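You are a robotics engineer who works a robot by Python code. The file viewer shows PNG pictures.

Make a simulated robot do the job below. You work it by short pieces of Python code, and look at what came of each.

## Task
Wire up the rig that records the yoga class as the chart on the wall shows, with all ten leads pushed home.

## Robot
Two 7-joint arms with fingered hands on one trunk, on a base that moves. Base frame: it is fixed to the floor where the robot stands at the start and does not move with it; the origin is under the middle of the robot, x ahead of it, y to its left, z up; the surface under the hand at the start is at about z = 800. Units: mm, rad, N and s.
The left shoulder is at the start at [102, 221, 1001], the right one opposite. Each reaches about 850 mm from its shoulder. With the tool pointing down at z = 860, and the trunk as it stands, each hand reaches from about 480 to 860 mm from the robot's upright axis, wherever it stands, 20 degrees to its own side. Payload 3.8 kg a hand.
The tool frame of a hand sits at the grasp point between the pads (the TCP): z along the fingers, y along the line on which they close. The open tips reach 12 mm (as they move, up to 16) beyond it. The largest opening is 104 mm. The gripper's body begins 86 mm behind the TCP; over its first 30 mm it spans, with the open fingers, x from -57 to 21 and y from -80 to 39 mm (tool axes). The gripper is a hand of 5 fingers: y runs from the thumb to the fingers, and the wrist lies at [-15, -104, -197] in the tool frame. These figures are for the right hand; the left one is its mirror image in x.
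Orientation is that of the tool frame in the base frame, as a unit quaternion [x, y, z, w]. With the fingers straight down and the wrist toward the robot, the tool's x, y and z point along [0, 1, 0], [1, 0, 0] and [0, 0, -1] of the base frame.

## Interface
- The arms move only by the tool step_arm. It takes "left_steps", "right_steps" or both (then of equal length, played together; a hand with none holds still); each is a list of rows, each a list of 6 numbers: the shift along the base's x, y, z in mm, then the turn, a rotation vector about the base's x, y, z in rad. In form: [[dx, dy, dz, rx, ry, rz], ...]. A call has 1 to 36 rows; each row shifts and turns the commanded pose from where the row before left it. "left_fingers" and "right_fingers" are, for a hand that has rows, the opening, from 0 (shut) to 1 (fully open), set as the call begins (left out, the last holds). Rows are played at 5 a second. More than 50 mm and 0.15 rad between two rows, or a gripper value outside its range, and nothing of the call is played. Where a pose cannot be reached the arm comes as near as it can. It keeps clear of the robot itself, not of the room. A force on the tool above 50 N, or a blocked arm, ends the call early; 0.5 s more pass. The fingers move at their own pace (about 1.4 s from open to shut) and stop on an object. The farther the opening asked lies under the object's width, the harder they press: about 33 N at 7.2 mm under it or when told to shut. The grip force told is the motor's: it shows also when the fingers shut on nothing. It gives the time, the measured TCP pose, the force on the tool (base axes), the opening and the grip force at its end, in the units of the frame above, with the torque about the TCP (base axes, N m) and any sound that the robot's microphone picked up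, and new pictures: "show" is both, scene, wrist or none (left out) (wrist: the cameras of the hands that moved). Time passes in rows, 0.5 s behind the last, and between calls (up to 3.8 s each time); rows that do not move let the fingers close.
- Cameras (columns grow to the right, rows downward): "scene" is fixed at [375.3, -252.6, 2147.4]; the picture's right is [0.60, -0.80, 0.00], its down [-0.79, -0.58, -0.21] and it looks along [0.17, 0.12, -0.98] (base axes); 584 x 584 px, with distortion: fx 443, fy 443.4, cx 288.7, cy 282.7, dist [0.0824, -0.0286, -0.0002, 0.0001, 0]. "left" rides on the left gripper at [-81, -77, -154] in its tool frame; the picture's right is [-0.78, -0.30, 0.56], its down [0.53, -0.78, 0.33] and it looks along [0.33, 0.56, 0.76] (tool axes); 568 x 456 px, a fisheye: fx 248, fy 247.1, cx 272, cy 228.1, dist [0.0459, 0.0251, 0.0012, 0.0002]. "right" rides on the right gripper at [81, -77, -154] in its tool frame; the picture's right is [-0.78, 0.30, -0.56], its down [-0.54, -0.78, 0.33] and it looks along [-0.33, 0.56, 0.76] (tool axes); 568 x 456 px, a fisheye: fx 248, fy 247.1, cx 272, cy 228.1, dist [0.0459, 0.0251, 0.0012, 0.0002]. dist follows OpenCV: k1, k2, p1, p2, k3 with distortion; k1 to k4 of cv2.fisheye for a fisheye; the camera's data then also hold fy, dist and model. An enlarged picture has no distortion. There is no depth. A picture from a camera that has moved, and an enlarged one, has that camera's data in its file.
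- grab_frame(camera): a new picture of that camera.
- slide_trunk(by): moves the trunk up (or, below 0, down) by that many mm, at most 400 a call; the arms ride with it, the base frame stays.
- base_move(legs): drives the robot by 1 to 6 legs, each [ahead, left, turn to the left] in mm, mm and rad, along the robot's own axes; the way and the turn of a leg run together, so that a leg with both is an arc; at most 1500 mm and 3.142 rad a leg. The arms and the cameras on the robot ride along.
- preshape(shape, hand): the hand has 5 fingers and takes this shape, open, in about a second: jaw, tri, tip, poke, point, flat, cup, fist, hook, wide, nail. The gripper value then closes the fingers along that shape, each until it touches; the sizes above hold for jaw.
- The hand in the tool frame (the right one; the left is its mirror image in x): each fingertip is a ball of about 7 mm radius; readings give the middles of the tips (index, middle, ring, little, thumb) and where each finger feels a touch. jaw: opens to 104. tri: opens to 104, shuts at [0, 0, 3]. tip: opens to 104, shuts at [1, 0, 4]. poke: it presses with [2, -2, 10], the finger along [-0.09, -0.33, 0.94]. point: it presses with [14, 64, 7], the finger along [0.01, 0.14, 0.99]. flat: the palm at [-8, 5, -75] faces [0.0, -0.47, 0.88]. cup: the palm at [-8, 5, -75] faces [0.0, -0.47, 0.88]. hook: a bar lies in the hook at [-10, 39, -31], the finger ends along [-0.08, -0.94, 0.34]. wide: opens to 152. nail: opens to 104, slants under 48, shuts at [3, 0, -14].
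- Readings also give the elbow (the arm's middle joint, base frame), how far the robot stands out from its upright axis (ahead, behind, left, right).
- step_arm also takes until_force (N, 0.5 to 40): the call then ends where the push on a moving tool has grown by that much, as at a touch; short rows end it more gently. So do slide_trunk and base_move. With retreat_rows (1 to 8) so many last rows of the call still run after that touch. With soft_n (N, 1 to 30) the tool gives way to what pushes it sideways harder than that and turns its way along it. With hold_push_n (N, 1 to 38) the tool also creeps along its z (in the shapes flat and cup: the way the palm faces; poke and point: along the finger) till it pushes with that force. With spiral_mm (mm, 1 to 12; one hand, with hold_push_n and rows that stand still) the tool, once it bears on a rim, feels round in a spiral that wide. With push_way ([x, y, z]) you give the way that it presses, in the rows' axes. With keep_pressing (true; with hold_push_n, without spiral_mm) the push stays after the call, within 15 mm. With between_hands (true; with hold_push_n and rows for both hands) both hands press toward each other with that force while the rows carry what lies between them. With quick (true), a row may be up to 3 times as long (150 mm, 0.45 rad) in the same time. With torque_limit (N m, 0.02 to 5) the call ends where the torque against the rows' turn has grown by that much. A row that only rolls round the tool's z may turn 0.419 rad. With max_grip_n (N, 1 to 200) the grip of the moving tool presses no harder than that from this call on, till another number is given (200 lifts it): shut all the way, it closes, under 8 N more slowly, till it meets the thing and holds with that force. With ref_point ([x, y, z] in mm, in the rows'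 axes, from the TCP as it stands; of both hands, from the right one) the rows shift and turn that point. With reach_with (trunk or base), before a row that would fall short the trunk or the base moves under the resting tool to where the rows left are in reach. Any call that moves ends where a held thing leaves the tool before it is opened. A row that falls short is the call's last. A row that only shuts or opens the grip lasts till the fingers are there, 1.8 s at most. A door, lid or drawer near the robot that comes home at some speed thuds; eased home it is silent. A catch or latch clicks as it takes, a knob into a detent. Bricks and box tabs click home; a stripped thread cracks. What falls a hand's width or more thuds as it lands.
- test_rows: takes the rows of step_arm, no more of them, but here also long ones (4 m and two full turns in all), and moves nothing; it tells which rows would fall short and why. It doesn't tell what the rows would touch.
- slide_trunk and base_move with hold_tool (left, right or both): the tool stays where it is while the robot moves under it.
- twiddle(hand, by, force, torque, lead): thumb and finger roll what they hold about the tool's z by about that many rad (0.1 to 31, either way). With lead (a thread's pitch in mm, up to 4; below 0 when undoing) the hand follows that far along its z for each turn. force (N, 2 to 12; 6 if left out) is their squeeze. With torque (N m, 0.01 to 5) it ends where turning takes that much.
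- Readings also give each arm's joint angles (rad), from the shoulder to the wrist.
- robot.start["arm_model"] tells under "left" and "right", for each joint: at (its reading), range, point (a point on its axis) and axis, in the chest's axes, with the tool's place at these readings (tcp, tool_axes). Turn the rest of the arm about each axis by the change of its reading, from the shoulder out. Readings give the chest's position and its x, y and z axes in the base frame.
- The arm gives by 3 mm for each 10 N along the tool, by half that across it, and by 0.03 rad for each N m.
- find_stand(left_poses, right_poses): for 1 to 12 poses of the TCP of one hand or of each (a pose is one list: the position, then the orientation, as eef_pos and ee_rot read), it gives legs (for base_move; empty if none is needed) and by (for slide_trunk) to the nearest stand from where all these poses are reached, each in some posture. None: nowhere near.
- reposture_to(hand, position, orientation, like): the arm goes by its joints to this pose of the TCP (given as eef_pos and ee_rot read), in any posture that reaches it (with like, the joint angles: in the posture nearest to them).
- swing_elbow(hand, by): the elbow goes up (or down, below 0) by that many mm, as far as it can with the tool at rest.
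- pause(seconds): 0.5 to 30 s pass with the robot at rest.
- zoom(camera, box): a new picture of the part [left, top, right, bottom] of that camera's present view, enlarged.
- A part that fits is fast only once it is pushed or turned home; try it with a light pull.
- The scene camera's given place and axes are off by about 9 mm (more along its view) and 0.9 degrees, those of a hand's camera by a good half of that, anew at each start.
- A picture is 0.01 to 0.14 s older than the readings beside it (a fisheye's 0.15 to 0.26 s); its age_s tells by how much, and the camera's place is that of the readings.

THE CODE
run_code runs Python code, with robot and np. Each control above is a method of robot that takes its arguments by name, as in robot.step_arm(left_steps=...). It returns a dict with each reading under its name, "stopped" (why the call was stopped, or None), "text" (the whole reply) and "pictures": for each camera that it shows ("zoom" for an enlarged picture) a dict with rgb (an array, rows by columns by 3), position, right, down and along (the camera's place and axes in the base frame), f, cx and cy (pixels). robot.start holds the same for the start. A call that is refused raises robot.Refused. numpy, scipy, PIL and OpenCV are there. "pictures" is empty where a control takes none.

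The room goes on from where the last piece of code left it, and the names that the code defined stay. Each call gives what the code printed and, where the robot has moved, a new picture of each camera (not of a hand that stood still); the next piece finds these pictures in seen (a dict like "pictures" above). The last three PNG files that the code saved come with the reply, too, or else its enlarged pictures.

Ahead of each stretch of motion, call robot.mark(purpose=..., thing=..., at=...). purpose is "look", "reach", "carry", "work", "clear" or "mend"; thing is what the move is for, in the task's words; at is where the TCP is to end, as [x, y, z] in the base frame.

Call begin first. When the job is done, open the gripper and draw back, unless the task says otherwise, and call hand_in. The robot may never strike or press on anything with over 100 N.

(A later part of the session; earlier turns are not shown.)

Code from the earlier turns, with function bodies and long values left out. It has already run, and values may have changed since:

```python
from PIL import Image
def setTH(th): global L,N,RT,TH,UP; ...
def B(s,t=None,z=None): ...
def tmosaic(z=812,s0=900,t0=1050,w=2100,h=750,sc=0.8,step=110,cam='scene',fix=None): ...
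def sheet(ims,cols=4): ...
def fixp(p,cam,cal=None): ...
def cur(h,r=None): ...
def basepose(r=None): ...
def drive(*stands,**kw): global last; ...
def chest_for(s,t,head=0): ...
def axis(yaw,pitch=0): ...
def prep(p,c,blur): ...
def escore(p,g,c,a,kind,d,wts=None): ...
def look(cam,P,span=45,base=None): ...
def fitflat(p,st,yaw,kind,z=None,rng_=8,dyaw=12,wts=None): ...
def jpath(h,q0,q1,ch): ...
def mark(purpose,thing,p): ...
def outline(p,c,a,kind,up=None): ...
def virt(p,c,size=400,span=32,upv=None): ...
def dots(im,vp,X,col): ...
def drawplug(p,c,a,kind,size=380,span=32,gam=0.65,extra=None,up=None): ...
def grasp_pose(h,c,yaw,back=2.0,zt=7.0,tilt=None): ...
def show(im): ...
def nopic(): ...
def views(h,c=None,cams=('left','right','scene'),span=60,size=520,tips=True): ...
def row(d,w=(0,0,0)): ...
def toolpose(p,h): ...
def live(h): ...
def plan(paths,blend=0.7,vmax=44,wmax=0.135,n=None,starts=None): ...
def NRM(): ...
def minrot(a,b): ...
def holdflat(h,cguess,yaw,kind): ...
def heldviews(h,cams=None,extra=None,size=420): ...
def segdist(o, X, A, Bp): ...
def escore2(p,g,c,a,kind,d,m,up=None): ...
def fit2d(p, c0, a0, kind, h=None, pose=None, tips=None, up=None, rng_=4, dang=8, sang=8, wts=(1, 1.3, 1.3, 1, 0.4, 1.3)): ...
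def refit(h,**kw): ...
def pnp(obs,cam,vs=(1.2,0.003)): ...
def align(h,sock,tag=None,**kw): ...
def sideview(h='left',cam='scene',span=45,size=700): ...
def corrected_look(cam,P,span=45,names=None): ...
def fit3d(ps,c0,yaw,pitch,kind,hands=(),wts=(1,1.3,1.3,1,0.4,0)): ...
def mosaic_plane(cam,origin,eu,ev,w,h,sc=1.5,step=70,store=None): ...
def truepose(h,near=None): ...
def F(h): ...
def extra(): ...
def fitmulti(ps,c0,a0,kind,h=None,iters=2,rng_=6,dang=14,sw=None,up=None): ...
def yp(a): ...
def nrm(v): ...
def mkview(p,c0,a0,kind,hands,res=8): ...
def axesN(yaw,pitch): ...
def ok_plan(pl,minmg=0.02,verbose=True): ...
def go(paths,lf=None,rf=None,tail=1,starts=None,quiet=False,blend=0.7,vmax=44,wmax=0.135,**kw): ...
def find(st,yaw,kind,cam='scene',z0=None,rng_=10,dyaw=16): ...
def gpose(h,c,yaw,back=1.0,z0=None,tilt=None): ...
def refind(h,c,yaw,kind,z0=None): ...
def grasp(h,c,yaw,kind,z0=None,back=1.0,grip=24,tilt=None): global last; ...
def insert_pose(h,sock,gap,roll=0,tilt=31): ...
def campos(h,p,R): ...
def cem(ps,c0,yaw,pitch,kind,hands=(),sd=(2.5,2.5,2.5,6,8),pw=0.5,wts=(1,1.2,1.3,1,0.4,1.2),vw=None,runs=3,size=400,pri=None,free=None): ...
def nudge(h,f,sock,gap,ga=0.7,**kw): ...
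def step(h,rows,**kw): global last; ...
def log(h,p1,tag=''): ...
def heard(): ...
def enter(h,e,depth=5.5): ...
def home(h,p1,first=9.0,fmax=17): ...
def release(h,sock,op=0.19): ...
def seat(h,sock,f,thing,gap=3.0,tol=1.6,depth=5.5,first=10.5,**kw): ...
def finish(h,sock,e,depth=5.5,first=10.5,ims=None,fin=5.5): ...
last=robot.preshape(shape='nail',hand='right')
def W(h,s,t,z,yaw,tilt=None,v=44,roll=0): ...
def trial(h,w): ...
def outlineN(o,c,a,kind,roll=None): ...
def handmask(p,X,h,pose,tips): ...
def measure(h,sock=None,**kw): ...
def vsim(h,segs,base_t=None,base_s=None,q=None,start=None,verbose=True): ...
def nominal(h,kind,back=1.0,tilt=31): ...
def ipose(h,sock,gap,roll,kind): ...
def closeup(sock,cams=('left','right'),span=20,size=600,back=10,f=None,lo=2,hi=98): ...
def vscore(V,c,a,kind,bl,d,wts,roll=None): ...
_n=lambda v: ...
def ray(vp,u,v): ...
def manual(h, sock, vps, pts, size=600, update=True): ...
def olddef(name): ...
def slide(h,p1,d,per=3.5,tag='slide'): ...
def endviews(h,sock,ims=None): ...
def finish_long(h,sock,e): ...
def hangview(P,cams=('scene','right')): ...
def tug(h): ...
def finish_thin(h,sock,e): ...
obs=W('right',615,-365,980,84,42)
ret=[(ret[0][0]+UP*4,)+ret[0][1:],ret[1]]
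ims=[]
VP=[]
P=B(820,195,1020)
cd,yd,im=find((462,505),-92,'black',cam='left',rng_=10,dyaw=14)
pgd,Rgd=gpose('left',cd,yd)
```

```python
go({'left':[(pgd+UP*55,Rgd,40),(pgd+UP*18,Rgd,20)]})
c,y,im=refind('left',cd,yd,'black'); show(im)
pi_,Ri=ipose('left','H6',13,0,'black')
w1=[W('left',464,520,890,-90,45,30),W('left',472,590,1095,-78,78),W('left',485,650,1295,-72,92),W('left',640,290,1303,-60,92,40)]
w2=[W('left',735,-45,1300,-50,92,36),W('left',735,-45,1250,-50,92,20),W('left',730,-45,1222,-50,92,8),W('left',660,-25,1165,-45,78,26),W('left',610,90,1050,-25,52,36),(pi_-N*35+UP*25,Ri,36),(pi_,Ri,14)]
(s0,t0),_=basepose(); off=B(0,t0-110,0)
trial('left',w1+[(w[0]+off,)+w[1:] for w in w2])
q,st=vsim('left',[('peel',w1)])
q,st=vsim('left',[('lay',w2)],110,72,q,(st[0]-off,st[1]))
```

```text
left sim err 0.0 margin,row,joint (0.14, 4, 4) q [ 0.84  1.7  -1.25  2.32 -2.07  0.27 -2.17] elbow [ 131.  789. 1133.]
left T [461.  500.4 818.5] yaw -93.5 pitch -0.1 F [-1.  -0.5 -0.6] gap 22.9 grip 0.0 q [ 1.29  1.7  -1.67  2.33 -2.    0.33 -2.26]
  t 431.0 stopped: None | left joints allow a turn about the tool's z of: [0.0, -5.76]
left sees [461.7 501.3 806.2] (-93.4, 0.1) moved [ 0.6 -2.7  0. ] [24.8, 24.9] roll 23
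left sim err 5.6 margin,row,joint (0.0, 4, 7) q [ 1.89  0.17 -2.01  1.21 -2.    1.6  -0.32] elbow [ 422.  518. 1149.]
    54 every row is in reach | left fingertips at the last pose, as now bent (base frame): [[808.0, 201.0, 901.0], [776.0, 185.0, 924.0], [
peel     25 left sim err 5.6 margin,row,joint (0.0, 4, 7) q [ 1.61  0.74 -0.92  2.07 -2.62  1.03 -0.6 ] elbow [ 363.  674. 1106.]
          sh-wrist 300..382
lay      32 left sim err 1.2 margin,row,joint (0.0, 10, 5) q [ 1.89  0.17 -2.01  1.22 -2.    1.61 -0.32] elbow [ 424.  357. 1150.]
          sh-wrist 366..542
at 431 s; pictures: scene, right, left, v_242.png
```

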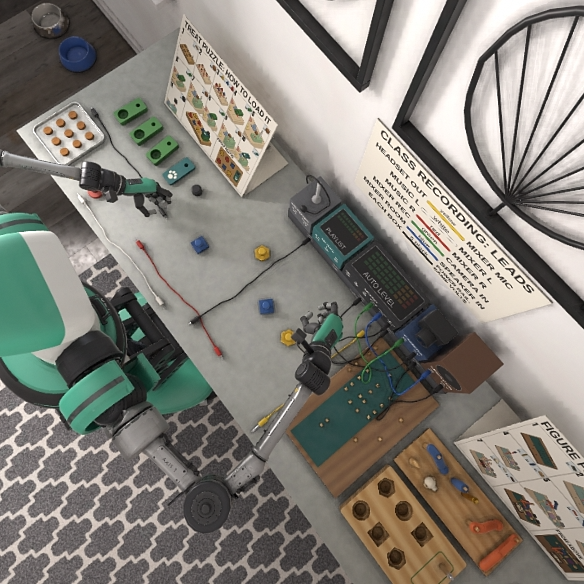

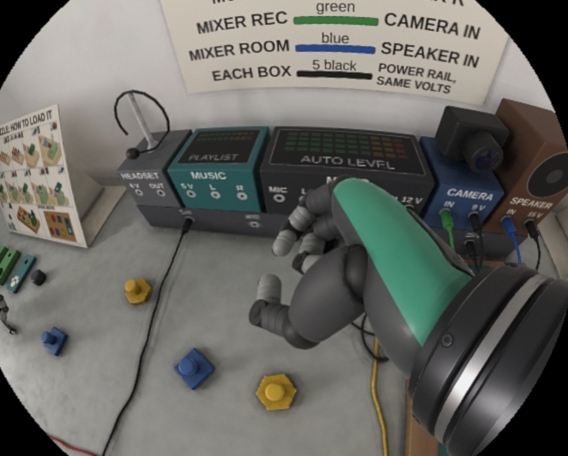

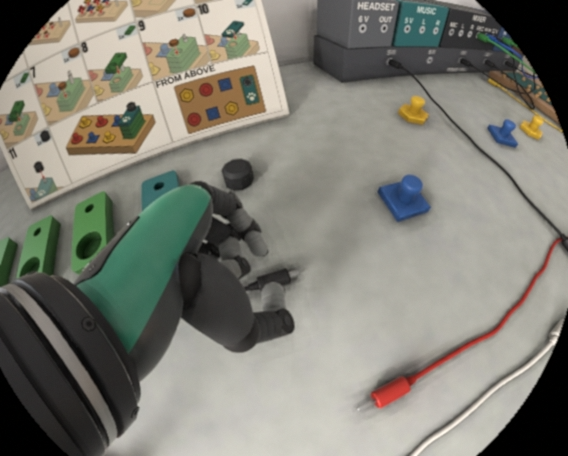

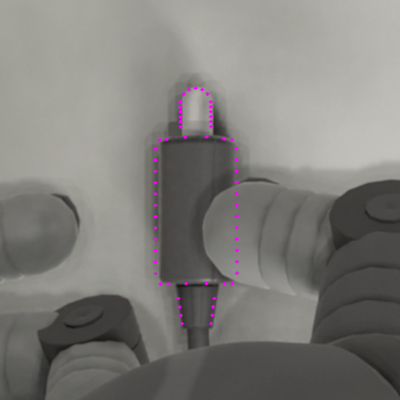

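```python
grasp('left',c,y,'black')
p0,R0=live('left')
w1=[(p0+UP*16,R0,9),W('left',464,520,890,-90,45,30),W('left',472,590,1095,-78,78),W('left',485,650,1240,-72,92),W('left',487,648,1303,-72,92,25),W('left',640,290,1303,-60,92,30)]
mark('carry','black lead to HEADSET 6V',pi_)
go({'left':w1},tail=0,blend=1.0)
drive((72,112),hold_tool='left')
hangview(B(620,325,890))
```

```text
touch [-0.8 -1.3 -0.7] [-0.1  0.4  1.8] [[2.9, 22.3, -7.7], [10.9, 1.9, -24.4], None, None, [2.0, -22.0, -6.8]] []
shut [-0.9 -1.3 -0.7] [-0.5  0.5  3.8] gap 10.8 grip 20.8 [ -4.1  12.3 -12.9  -2.7 -13.2 -15. ] [[-3.1, 6.9, -12.9], [11.8, 2.9, -23.6], None, None, [-2.6, -8.4, -12.9]] []
left sim err 7.6 margin,row,joint (0.0, 7, 7) q [ 1.63  0.75 -0.94  2.07 -2.62  1.02 -0.58] elbow [ 361.  676. 1110.]
left T [ 641.   290.5 1302.2] yaw -60.2 pitch 60.9 F [ 0.6  0.5 -1.1] gap 7.0 grip 10.6 q [ 1.74  0.81 -1.08  2.08 -2.61  0.96 -0.48]
  t 442.0 stopped: None | left_touch: [[-3.8, 5.3, -14.2], -, -, -, [-2.6, -7.6, -14.4]] | left joints allow a turn about the tool's z of: [0.175, -6.283]
base [ 73.  114.5] -0.14
left T [ 640.5  290.4 1302.7] yaw -60.0 pitch 61.1 F [-0.7  0.  -0.3] gap 7.0 grip 10.7 q [ 1.69  1.31 -1.01  2.1  -2.18  0.59 -0.79]
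right T [ 613.4 -212.4  985.4] yaw 83.2 pitch 10.8 F [ 0.  -0.8  0.6] gap 16.3 grip 0.2 q [ 2.05  1.55 -1.89  1.82 -1.14  0.7  -2.7 ]
  t 445.8 stopped: None | left_touch: [[-4.3, 5.6, -13.4], -, -, -, [-3.6, -7.5, -15.0]]
at 446 s; pictures: scene, right, left, v_243.png
```

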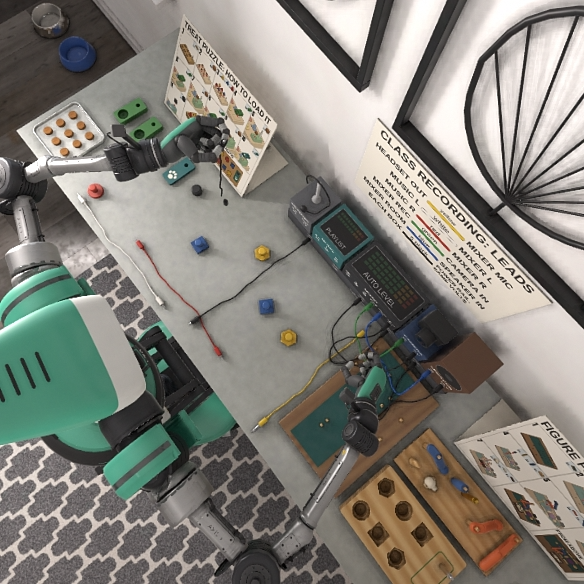

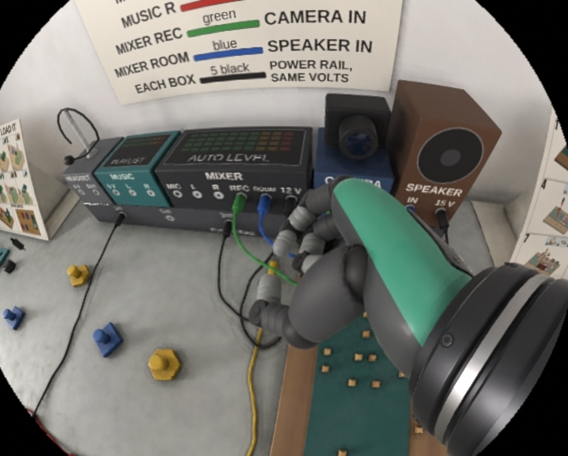

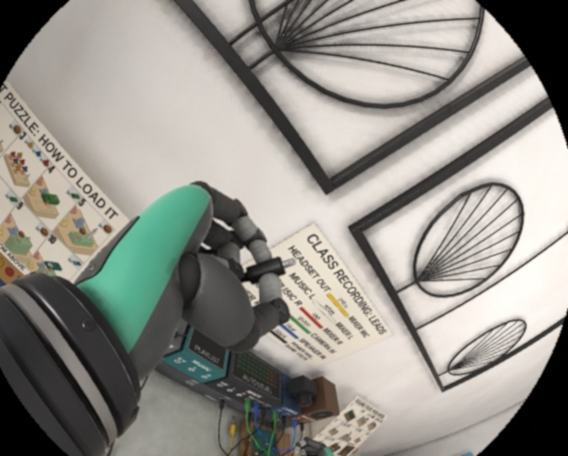

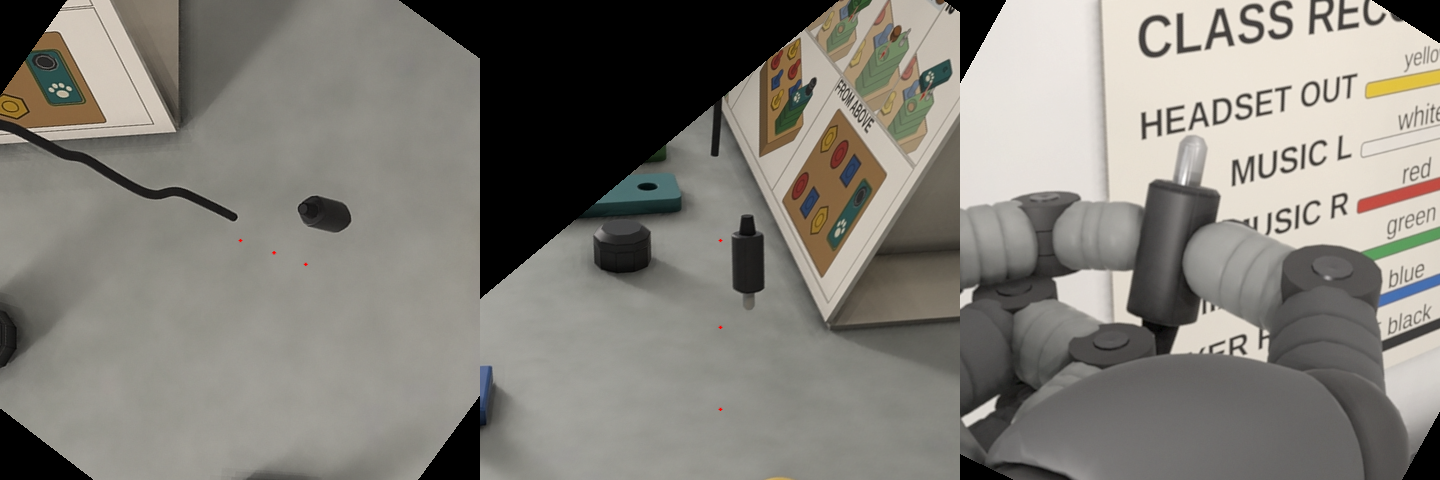

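```python
go({'left':[W('left',728,-40,1308,-50,92,27)]},tail=0,blend=1.3)
hangview(B(703,-10,890))
```

```text
left sim err 0.0 margin,row,joint (0.05, 13, 5) q [ 2.12  0.15 -1.54  1.41 -2.74  1.07 -0.12] elbow [ 407.  347. 1228.]
left T [ 728.4  -39.5 1307.4] yaw -50.3 pitch 61.0 F [ 0.  -0.5 -0.2] gap 6.2 grip 10.7 q [ 2.02  0.14 -1.43  1.41 -2.82  1.09 -0.21]
  t 454.3 stopped: None | left_touch: [[-4.3, 5.4, -13.6], -, -, -, [-3.0, -7.0, -14.0]] | left joints allow a turn about the tool's z of: [0.524, -4.712]
at 455 s; pictures: scene, left, v_244.png
```

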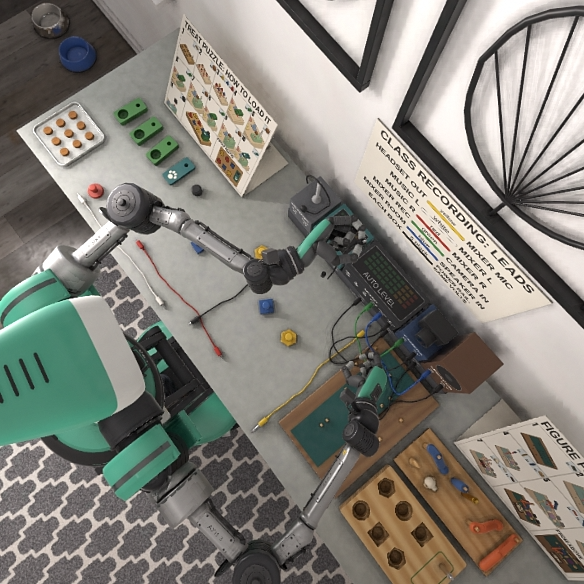

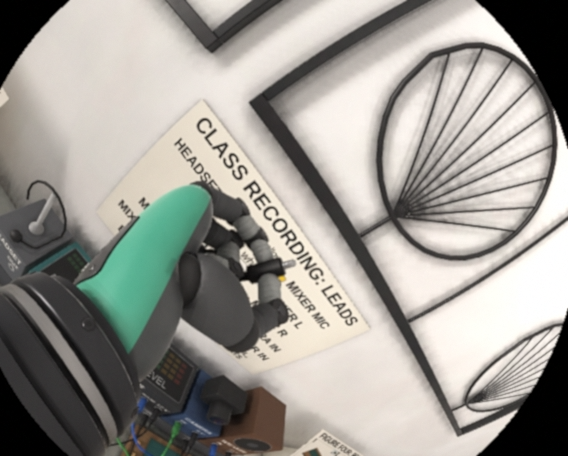

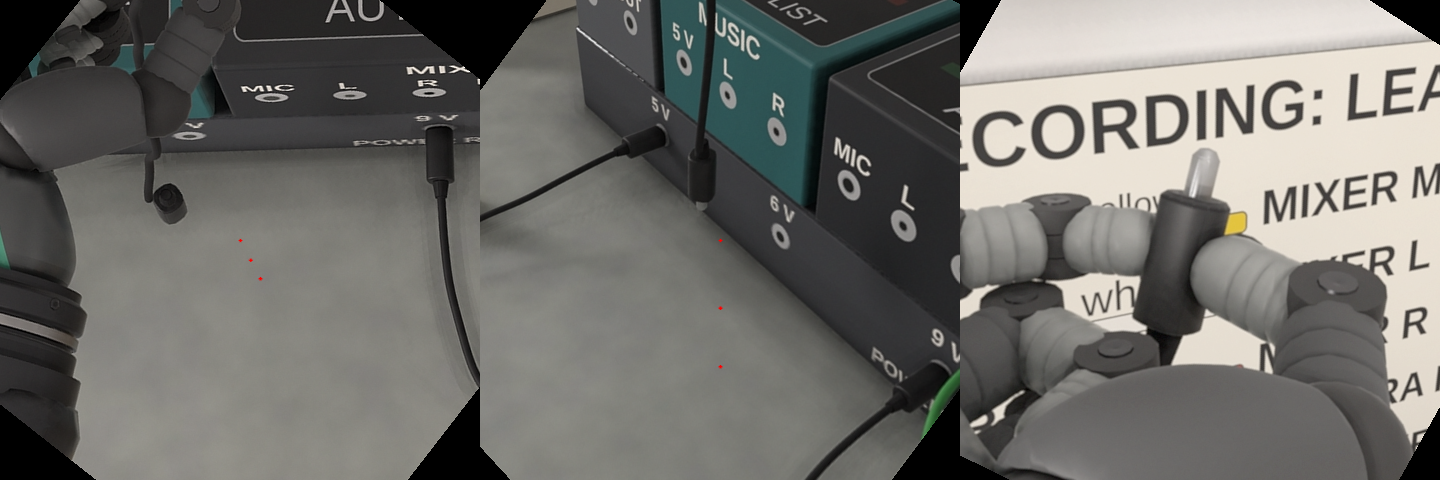

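```python
w2=[W('left',722,-42,1250,-50,92,20),W('left',718,-42,1222,-50,92,8),W('left',655,-25,1165,-45,78,26),W('left',615,90,1050,-25,52,36),(pi_-N*35+UP*25,Ri,36),(pi_-UP*1,Ri,14)]
go({'left':w2,'right':[W('right',655,-205,975,88,42,3)]},tail=2)
f=measure('left','H6',sd=(1.3,1.3,1.6,3,6))
print(campos('left',*cur('left')))
show(sheet(f['ims'],3))
```

```text
left sim err 0.8 margin,row,joint (0.0, 6, 5) q [ 1.89  0.17 -2.01  1.22 -2.    1.61 -0.31] elbow [ 424.  357. 1149.]
right sim err 0.0 margin,row,joint (0.21, 25, 7) q [ 0.99  1.29 -0.69  1.6  -1.26  0.9  -2.79] elbow [ 221. -383. 1067.]
left T [733.  222.3 889. ] yaw 0.2 pitch -1.9 F [ 0.   0.2 -0.7] gap 6.6 grip 10.7 q [ 1.8   0.21 -1.88  1.22 -2.13  1.67 -0.35]
right T [ 654.7 -206.9  975.4] yaw 87.9 pitch 11.0 F [-0.   0.5 -0.8] gap 16.3 grip 0.1 q [ 1.97  1.36 -1.87  1.59 -0.93  0.7  -2.92]
  t 464.9 stopped: None | left_mean force: [0.11, 0.1, -0.56] | left_touch: [[-3.9, 5.0, -13.8], -, -, -, [-2.8, -7.5, -15.0]] | right_mean force: [0.39, 0.01, 0.08] | left joints allow a turn about the tool's z of: [1.571, -3.84] | right joints allow a turn about the tool's z of: [2.443, 0.0]
left rings [3, None, 8] scores [79.2, 80.0, 81.2] change [-1.9  0.   0.8] yaw,pitch (-2.4, 10.5) was (0.1, 0.0) in hand [ -1.8  -1.5 -13. ] [-0.95 -0.04  0.32]
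   socket - tip (s,t,z) [15.15 -0.55 -2.86]
[ 727.7   136.28 1075.85]
at 465 s; pictures: scene, right, left, v_248.png
```

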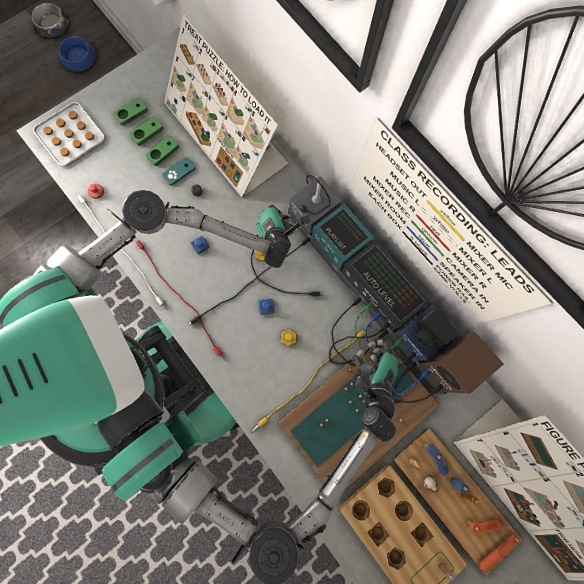

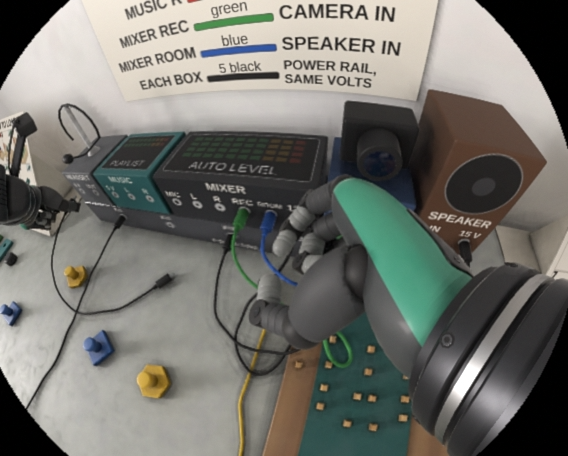

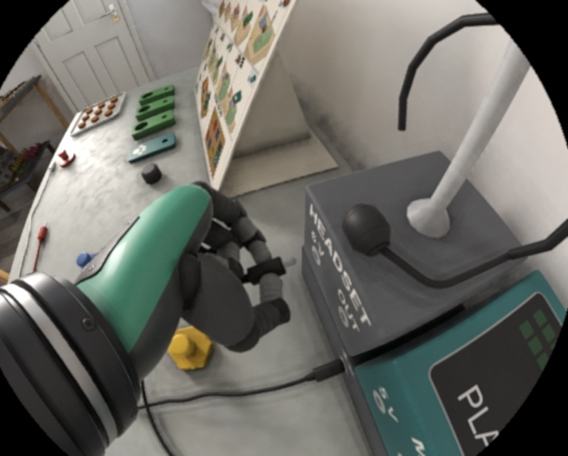

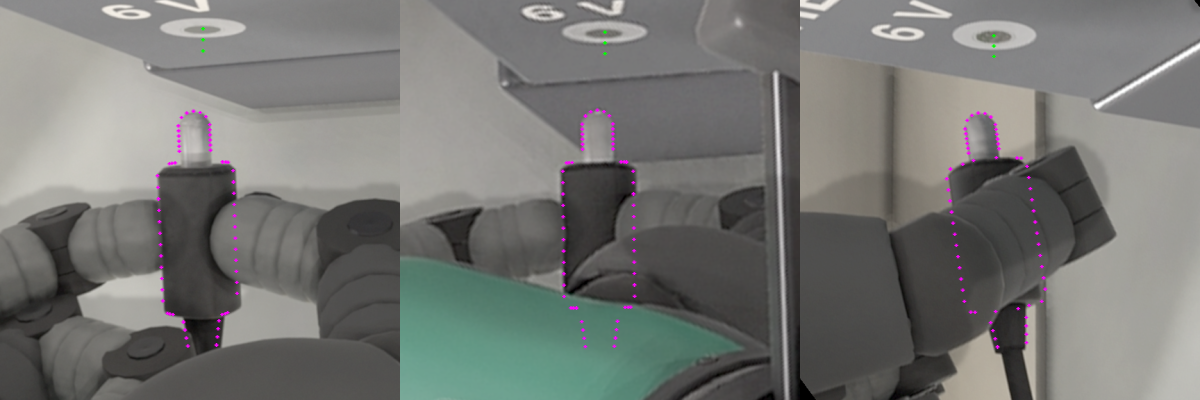

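```python
mark('work','black lead into HEADSET 6V',f['tp']+N*(f['e'][0]+9.5))
nudge('left',f,'H6',3.5,0.75)
f=measure('left','H6',sd=(1,1,1,2,2))
vps=closeup('H6',cams=('left','scene','right'),back=12,span=22,size=480)
```

```text
left T [741.4 220.7 888.1] yaw 2.1 pitch -9.7 F [-0.8  0.3  0.2] gap 6.6 grip 11.0 q [ 1.77  0.1  -1.85  0.97 -2.05  1.7  -0.53]
  t 466.2 stopped: None | left_mean force: [0.29, -0.2, -0.44] | left_touch: [[-4.0, 5.0, -14.0], -, -, -, [-2.6, -7.8, -15.6]] | right_mean force: [0.04, 0.37, 0.09] | left joints allow a turn about the tool's z of: [2.443, -0.524]
left rings [0, None, 7] scores [61.4, 61.3, 61.5] change [ 0.9  0.5 -1.2] yaw,pitch (1.0, 1.6) was (-0.3, 2.8) in hand [ -0.9  -1.3 -12. ] [-0.94 -0.02  0.34]
   socket - tip (s,t,z) [ 3.13 -0.01  0.43]
at 466 s; pictures: scene, left, v_254.png
```

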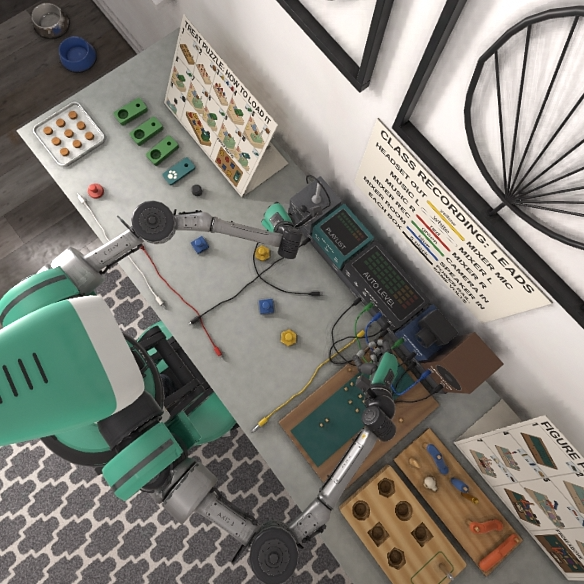

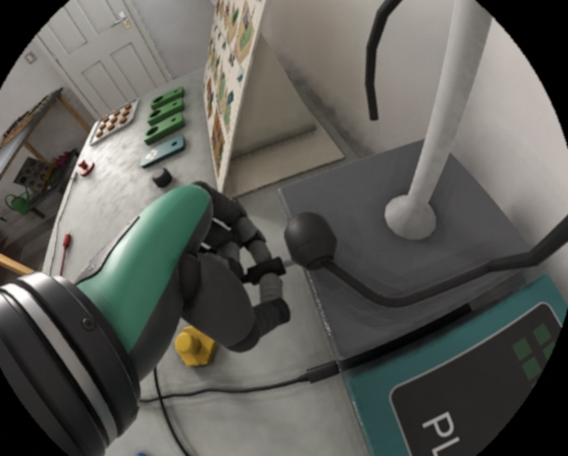

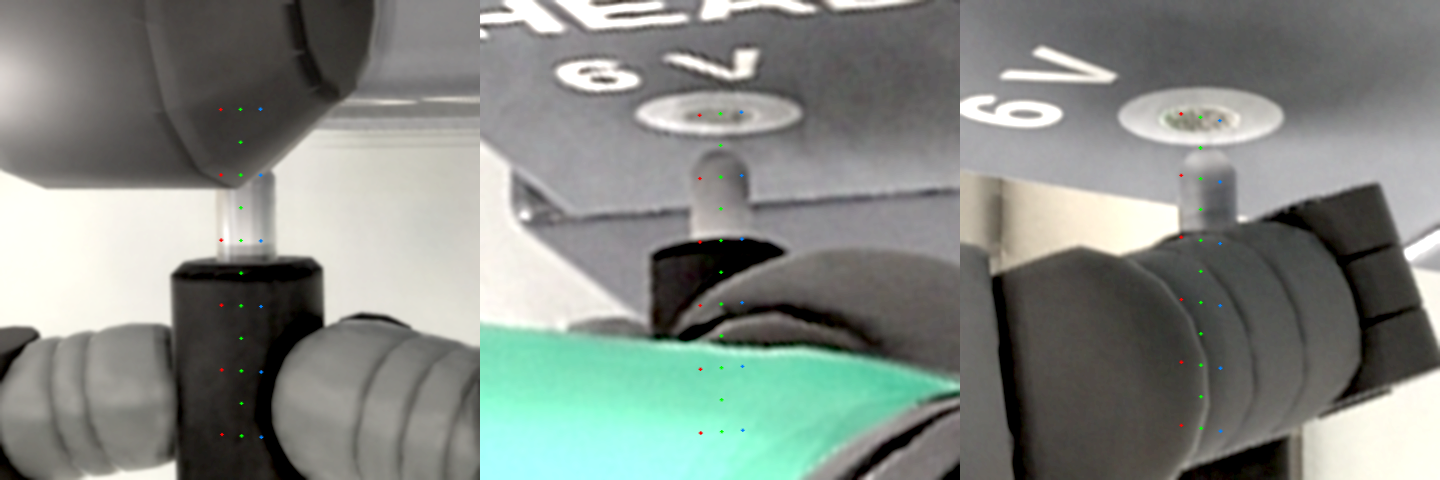

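```python
ok=finish('left','H6',np.array([3.2,-0.5,0.7]))
cd,yd,im=find((660,0),-35,'black',rng_=25,dyaw=25)
```

```text
enter 8.7 [ 8.8 -0.6  2.5] F [-4.7  1.7 -0.8] gap 6.6 grip 23.6 [ -2.6   9.  -13.6  -2.1 -12.  -16.3] []
push [16.6 -1.2  0. ] F [-11.4   2.3  -0.7] gap 6.1 grip 23.8 [ -2.7  10.3 -13.6  -2.1 -12.  -16.3] ['heard: snap']
tug [-2.  -0.5 -0.3] F [ 4.9 -0.  -0.8] gap 6.1 grip 23.8 [ -3.2   9.4 -13.8  -3.6 -12.3 -16.2] []
SEATED
scene black [675.8  -0.9 806.2] -36.5 score 32.2
at 471 s; pictures: scene, left, v_255.png
```

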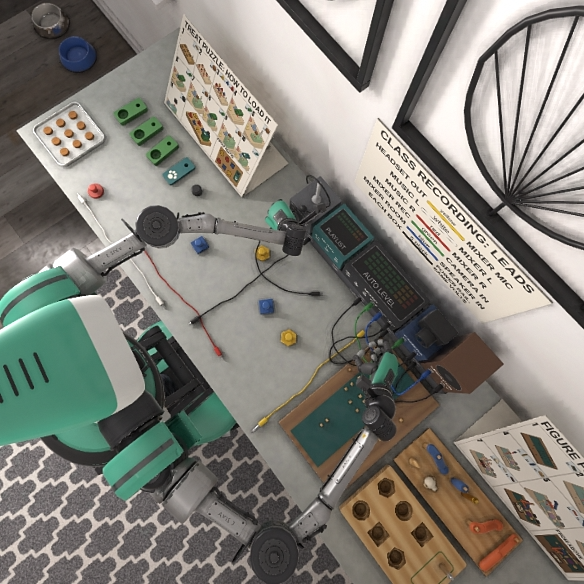

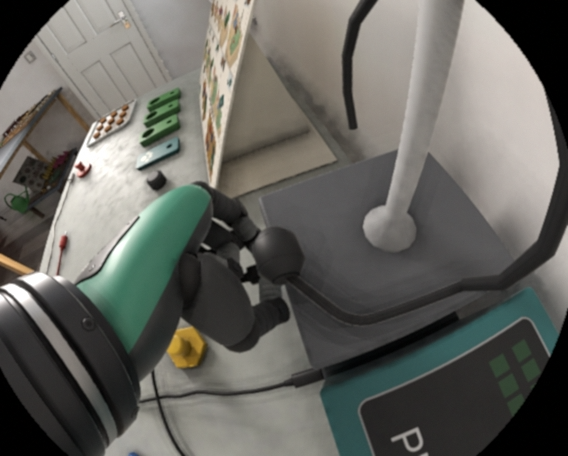

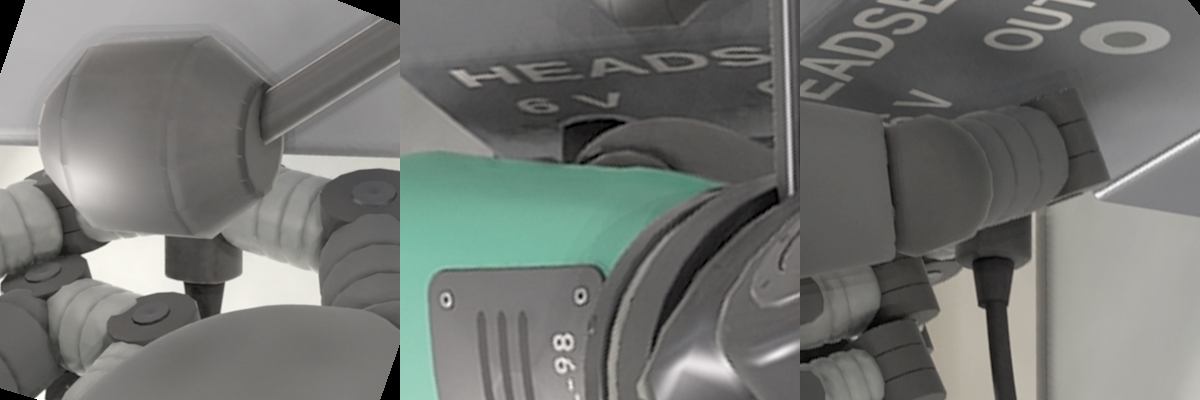

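```python
up=W('left',660,205,965,-30,33)
mark('clear','black lead at HEADSET 6V',up[0])
ret=release('left','H6',0.18)
ret=[(ret[0][0]-N*3,)+ret[0][1:],(ret[1][0]-N*12,)+ret[1][1:]]
go({'left':ret+[up]},tail=0)
pgd,Rgd=gpose('left',cd,yd)
mark('reach','black lead for 6 V, free plug',pgd)
drive((72,-90))
cd,yd,im=find((676,-1),-36,'black',cam='left',rng_=12,dyaw=14); pgd,Rgd=gpose('left',cd,yd)
go({'left':[(pgd+UP*55,Rgd,40),(pgd+UP*18,Rgd,20)]},lf=0.22,tail=2)
c,y,im=refind('left',cd,yd,'black'); show(im)
```

```text
released [ 0.2 -0.   0. ] 20.5 []
left sim err 0.0 margin,row,joint (0.28, 5, 6) q [ 2.06  0.58 -1.92  1.93 -2.2   1.5  -0.49] elbow [ 382.  472. 1192.]
left T [660.7 207.6 964.6] yaw -30.0 pitch 2.1 F [0.5 0.5 0. ] gap 19.3 grip 0.1 q [ 1.99  0.61 -1.85  1.93 -2.25  1.53 -0.52]
  t 474.4 stopped: None | left joints allow a turn about the tool's z of: [2.618, -4.014]
base [ 73.2 -91.4] -0.2
left T [659.4  -0.2 964.8] yaw -30.0 pitch 1.9 F [ 0.3 -0.3  0.5] gap 19.3 grip 0.2 q [ 1.99  0.6  -1.85  1.92 -2.25  1.54 -0.52]
right T [ 653.2 -411.3  976.1] yaw 88.0 pitch 11.0 F [ 0.  -0.1  0.1] gap 16.3 grip 0.1 q [ 1.96  1.36 -1.87  1.59 -0.93  0.7  -2.93]
  t 476.8 stopped: None | 
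left black [675.2   2.  806.2] -51.7 score 18.2
left sim err 0.0 margin,row,joint (0.2, 8, 5) q [ 1.54  0.71 -1.77  1.8  -2.66  1.11 -0.82] elbow [ 366.  296. 1069.]
left T [679.2   0.3 818.7] yaw -51.5 pitch 0.1 F [-0.6  0.4  0.2] gap 23.6 grip 0.1 q [ 1.77  0.65 -2.02  1.79 -2.58  1.03 -0.67]
  t 478.9 stopped: None | left_mean force: [0.2, -0.15, -0.38] | right_mean force: [-0.39, 0.22, 0.21] | left joints allow a turn about the tool's z of: [0.349, -4.887]
left sees [675.5  -0.3 806.2] (-49.3, 0.4) moved [ 0.4 -2.3 -0. ] [14.2, 18.4] roll 33
at 479 s; pictures: scene, right, left, v_256.png
```

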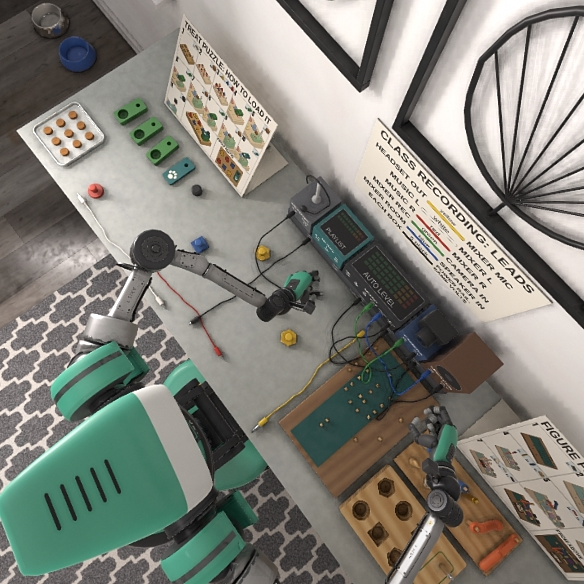

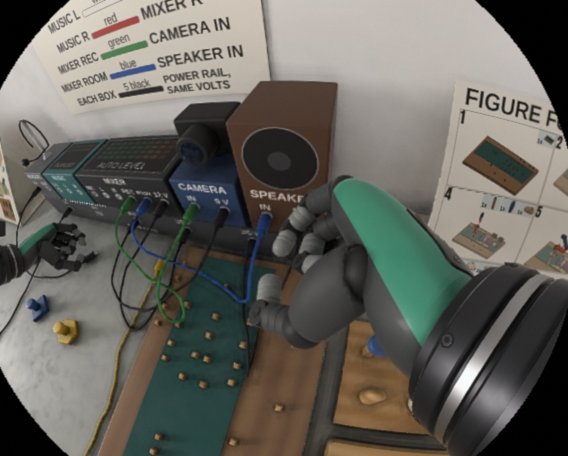

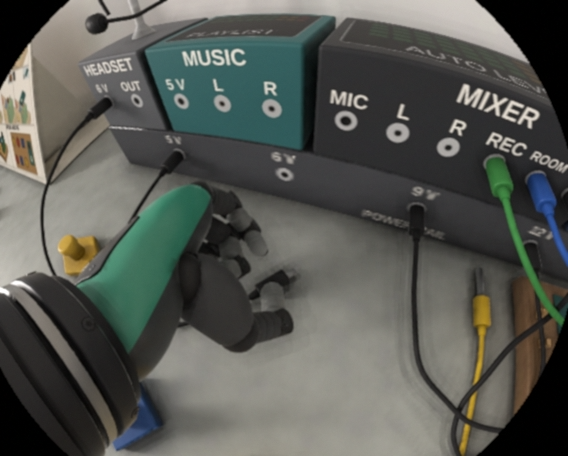

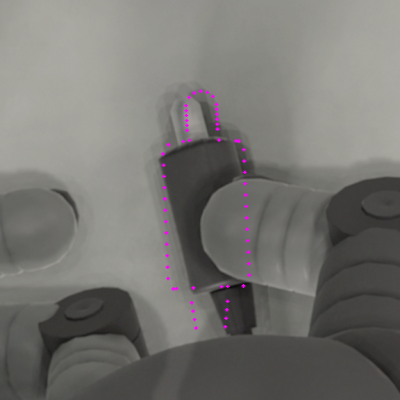

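```python
c,y,im=refind('left',cd,-36.5,'black')
ims=[im]
for cam in('scene','left','right'):
    P=B(620,190,825); p=look(cam,P,span=90)
    if p is not None: ims.append((255*(virt(p,P,560,90,upv=N if cam=='scene' else UP)[0]/255.)**0.75).astype('uint8'))
show(sheet(ims,2))
```

```text
left sees [674.   -0.7 806.2] (-36.2, 0.3) moved [-1.2 -2.7 -0. ] [29.2, 21.2] roll 3
at 479 s; pictures: v_257.png
```

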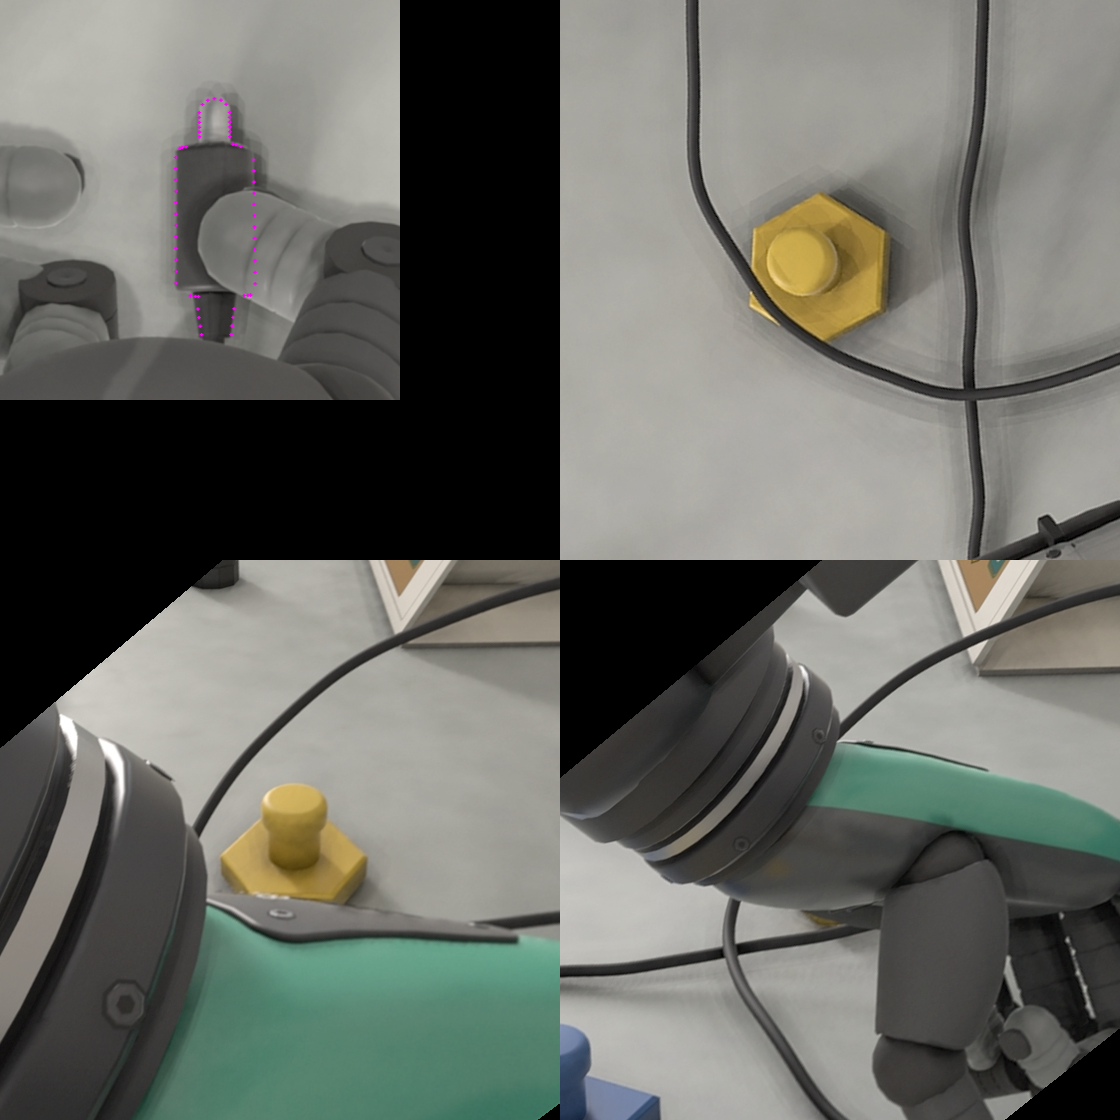

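```python
pg,Rgb=gpose('left',c,y); go({'left':[(pg+UP*14,Rgb,20)]},tail=0,quiet=True)
grasp('left',c,y,'black')
pi_,Ri=insert_pose('left','P6',11,roll=0)
p0,R0=live('left')
w=[(p0+UP*16,R0,9),W('left',685,0,915,-25,33,32),W('left',715,12,900,-8,31,25),(pi_-N*10+UP*14,Ri,25),(pi_+UP*2,Ri,12)]
mark('carry','black lead to rail 6V',pi_)
go({'left':w},tail=2)
f=measure('left','P6',sd=(1.3,1.3,1.6,3,6))
P=B(620,190,825); p=look('scene',P,span=90); 
show(sheet(f['ims']+[(255*(virt(p,P,400,90)[0]/255.)**0.75).astype('uint8')],4))
```

```text
left T [676.4  -3.1 810.1] yaw -36.9 pitch 0.3 F [-0.3  0.5  0.9] gap 23.6 grip 0.1 q [ 1.71  0.55 -1.98  1.75 -2.54  1.29 -0.48]
  t 480.2 stopped: None | left joints allow a turn about the tool's z of: [0.524, -4.363]
touch [ 1.4 -0.1 -1.2] [-0.3 -0.1  1.6] [[3.6, 21.6, -7.6], None, None, None, [0.9, -21.8, -8.2]] []
shut [ 1.8 -0.1 -1. ] [-0.5 -0.3  3.6] gap 10.0 grip 21.5 [ -2.9  10.4 -13.6  -3.9 -14.9 -15.2] [[-0.8, 9.2, -10.4], None, None, None, [-1.0, -10.5, -12.2]] []
left sim err 0.0 margin,row,joint (0.28, 1, 5) q [ 1.74  0.16 -2.    1.14 -2.12  1.55 -0.3 ] elbow [ 425.  147. 1106.]
left T [735.8  22.7 823. ] yaw 0.2 pitch -2.3 F [-0.8 -0.6  0.6] gap 5.9 grip 11.1 q [ 1.64  0.19 -1.84  1.13 -2.27  1.61 -0.35]
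  t 487.1 stopped: None | left_mean force: [0.65, 0.28, -0.12] | left_touch: [[-4.2, 4.5, -13.9], -, -, -, [-2.7, -7.7, -14.5]] | right_mean force: [0.16, -0.27, 0.23] | left joints allow a turn about the tool's z of: [1.396, -4.189]
left rings [7, None, 7] scores [75.9, 78.7, 75.9] change [-0.9 -1.   1.1] yaw,pitch (-6.1, 6.8) was (0.3, -0.3) in hand [ -2.9  -2.5 -12.7] [-0.92 -0.11  0.37]
   socket - tip (s,t,z) [12.09  2.8  -1.75]
at 487 s; pictures: scene, left, v_261.png
```

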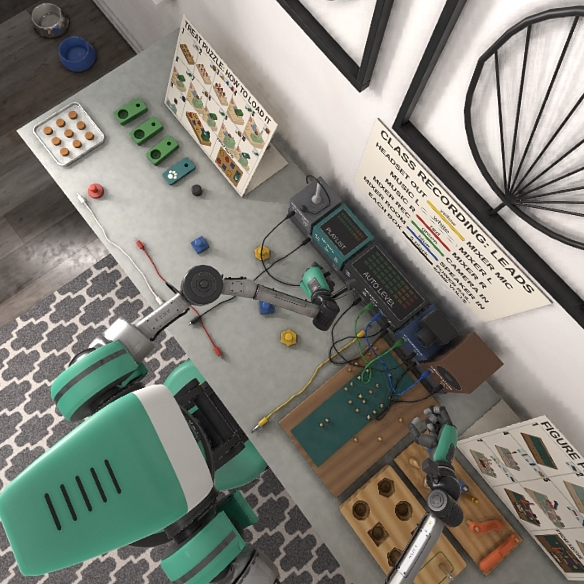

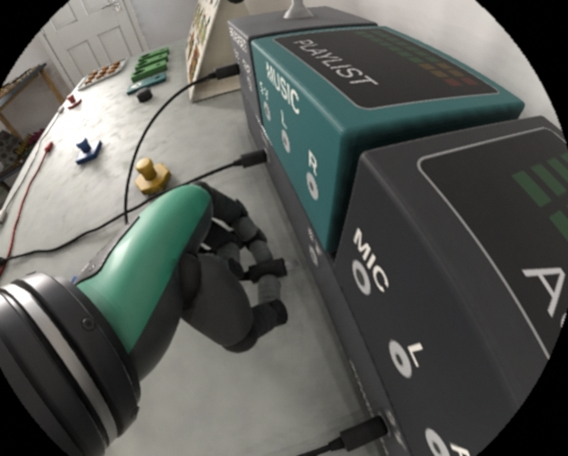

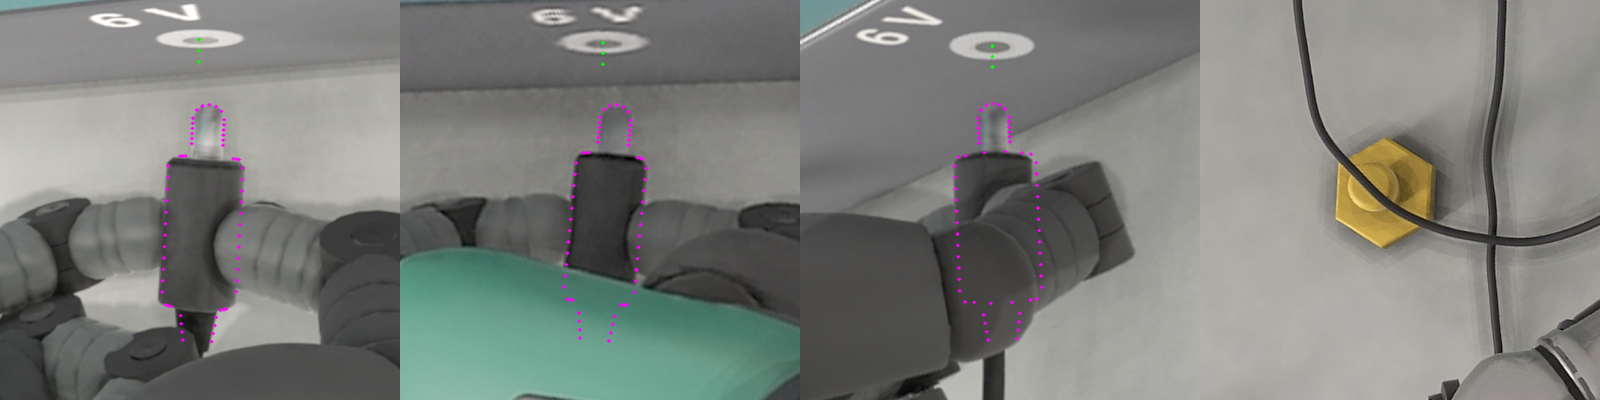

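```python
mark('work','black lead into rail 6V',f['tp']+N*(f['e'][0]+9.5))
nudge('left',f,'P6',3.3,0.7)
f=measure('left','P6',sd=(1,1,1,2,2))
vps=closeup('P6',cams=('left','scene','right'),back=12,span=22,size=480)
```

```text
left T [743.5  23.3 823.6] yaw 4.6 pitch -6.9 F [ 0.3 -0.5  0. ] gap 5.9 grip 11.0 q [ 1.62  0.09 -1.81  0.92 -2.2   1.64 -0.44]
  t 488.4 stopped: None | left_mean force: [0.32, 0.06, -0.01] | left_touch: [[-3.9, 4.7, -14.3], -, -, -, [-1.6, -7.9, -14.4]] | right_mean force: [-0.49, -0.07, 0.13] | left joints allow a turn about the tool's z of: [1.745, -0.524]
left rings [0, None, 6] scores [72.6, 71.8, 73.1] change [ 0.4  0.4 -2. ] yaw,pitch (-1.8, 0.0) was (-1.6, 2.1) in hand [ -2.1  -1.6 -11.1] [-0.91 -0.11  0.4 ]
   socket - tip (s,t,z) [ 3.79  0.21 -0.47]
at 488 s; pictures: scene, left, v_267.png
```

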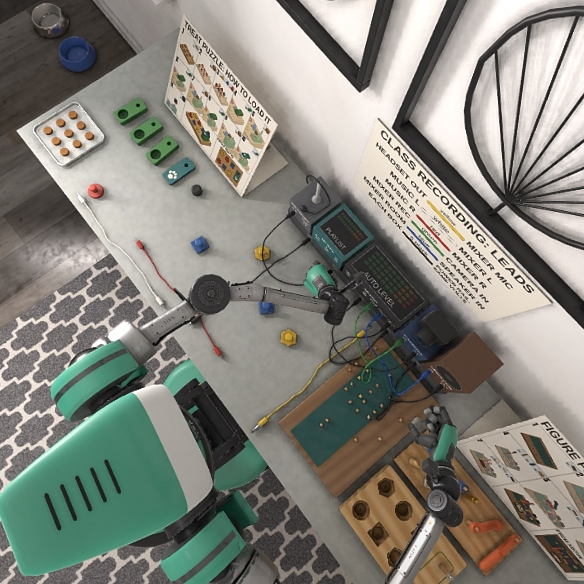

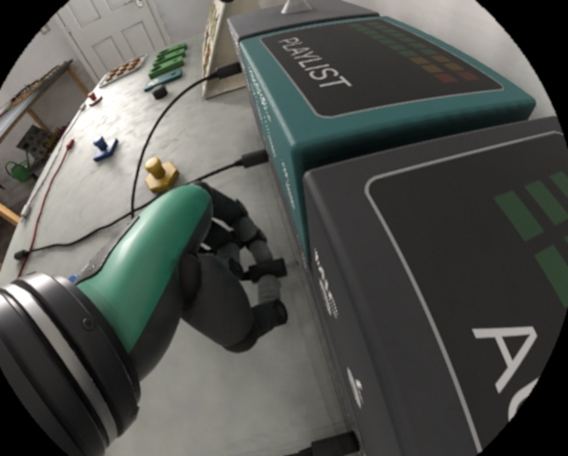

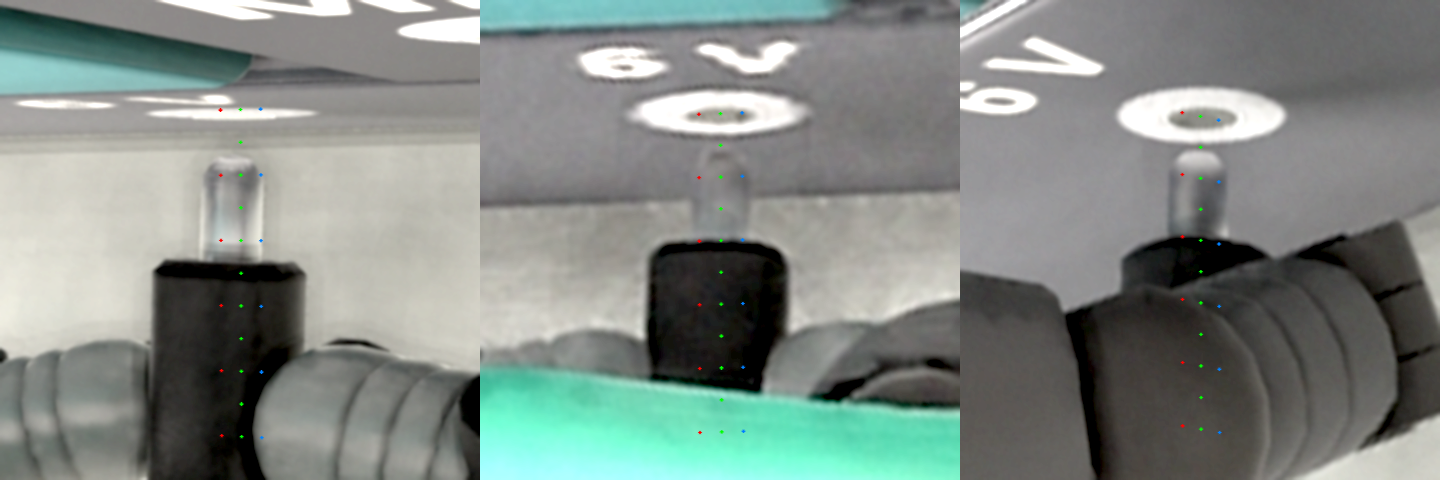

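```python
ok=finish('left','P6',np.array([3.7,-0.1,-0.2]))
m=tmosaic(806,620,800,1100,380,1.35,fix=lambda p:fixp(p,'scene')); Image.fromarray(m).save('m2.png')
```

```text
enter 9.2 [ 6.1 -0.3 -0.4] F [-4.3  0.6 -0.5] gap 5.8 grip 24.3 [ -3.2   9.3 -14.   -0.9 -13.5 -14.6] []
push [15.  -0.4 -0.2] F [-13.4   1.   -2.2] gap 5.8 grip 24.0 [ -3.2   9.3 -14.   -0.4 -11.9 -15. ] ['heard: snap']
tug [-3.7 -1.  -0.5] F [ 4.3  0.  -1.7] gap 5.3 grip 24.6 [ -3.2   9.3 -14.   -3.  -13.4 -15.3] []
SEATED
at 493 s; pictures: scene, left, v_268.png, m2.png
```

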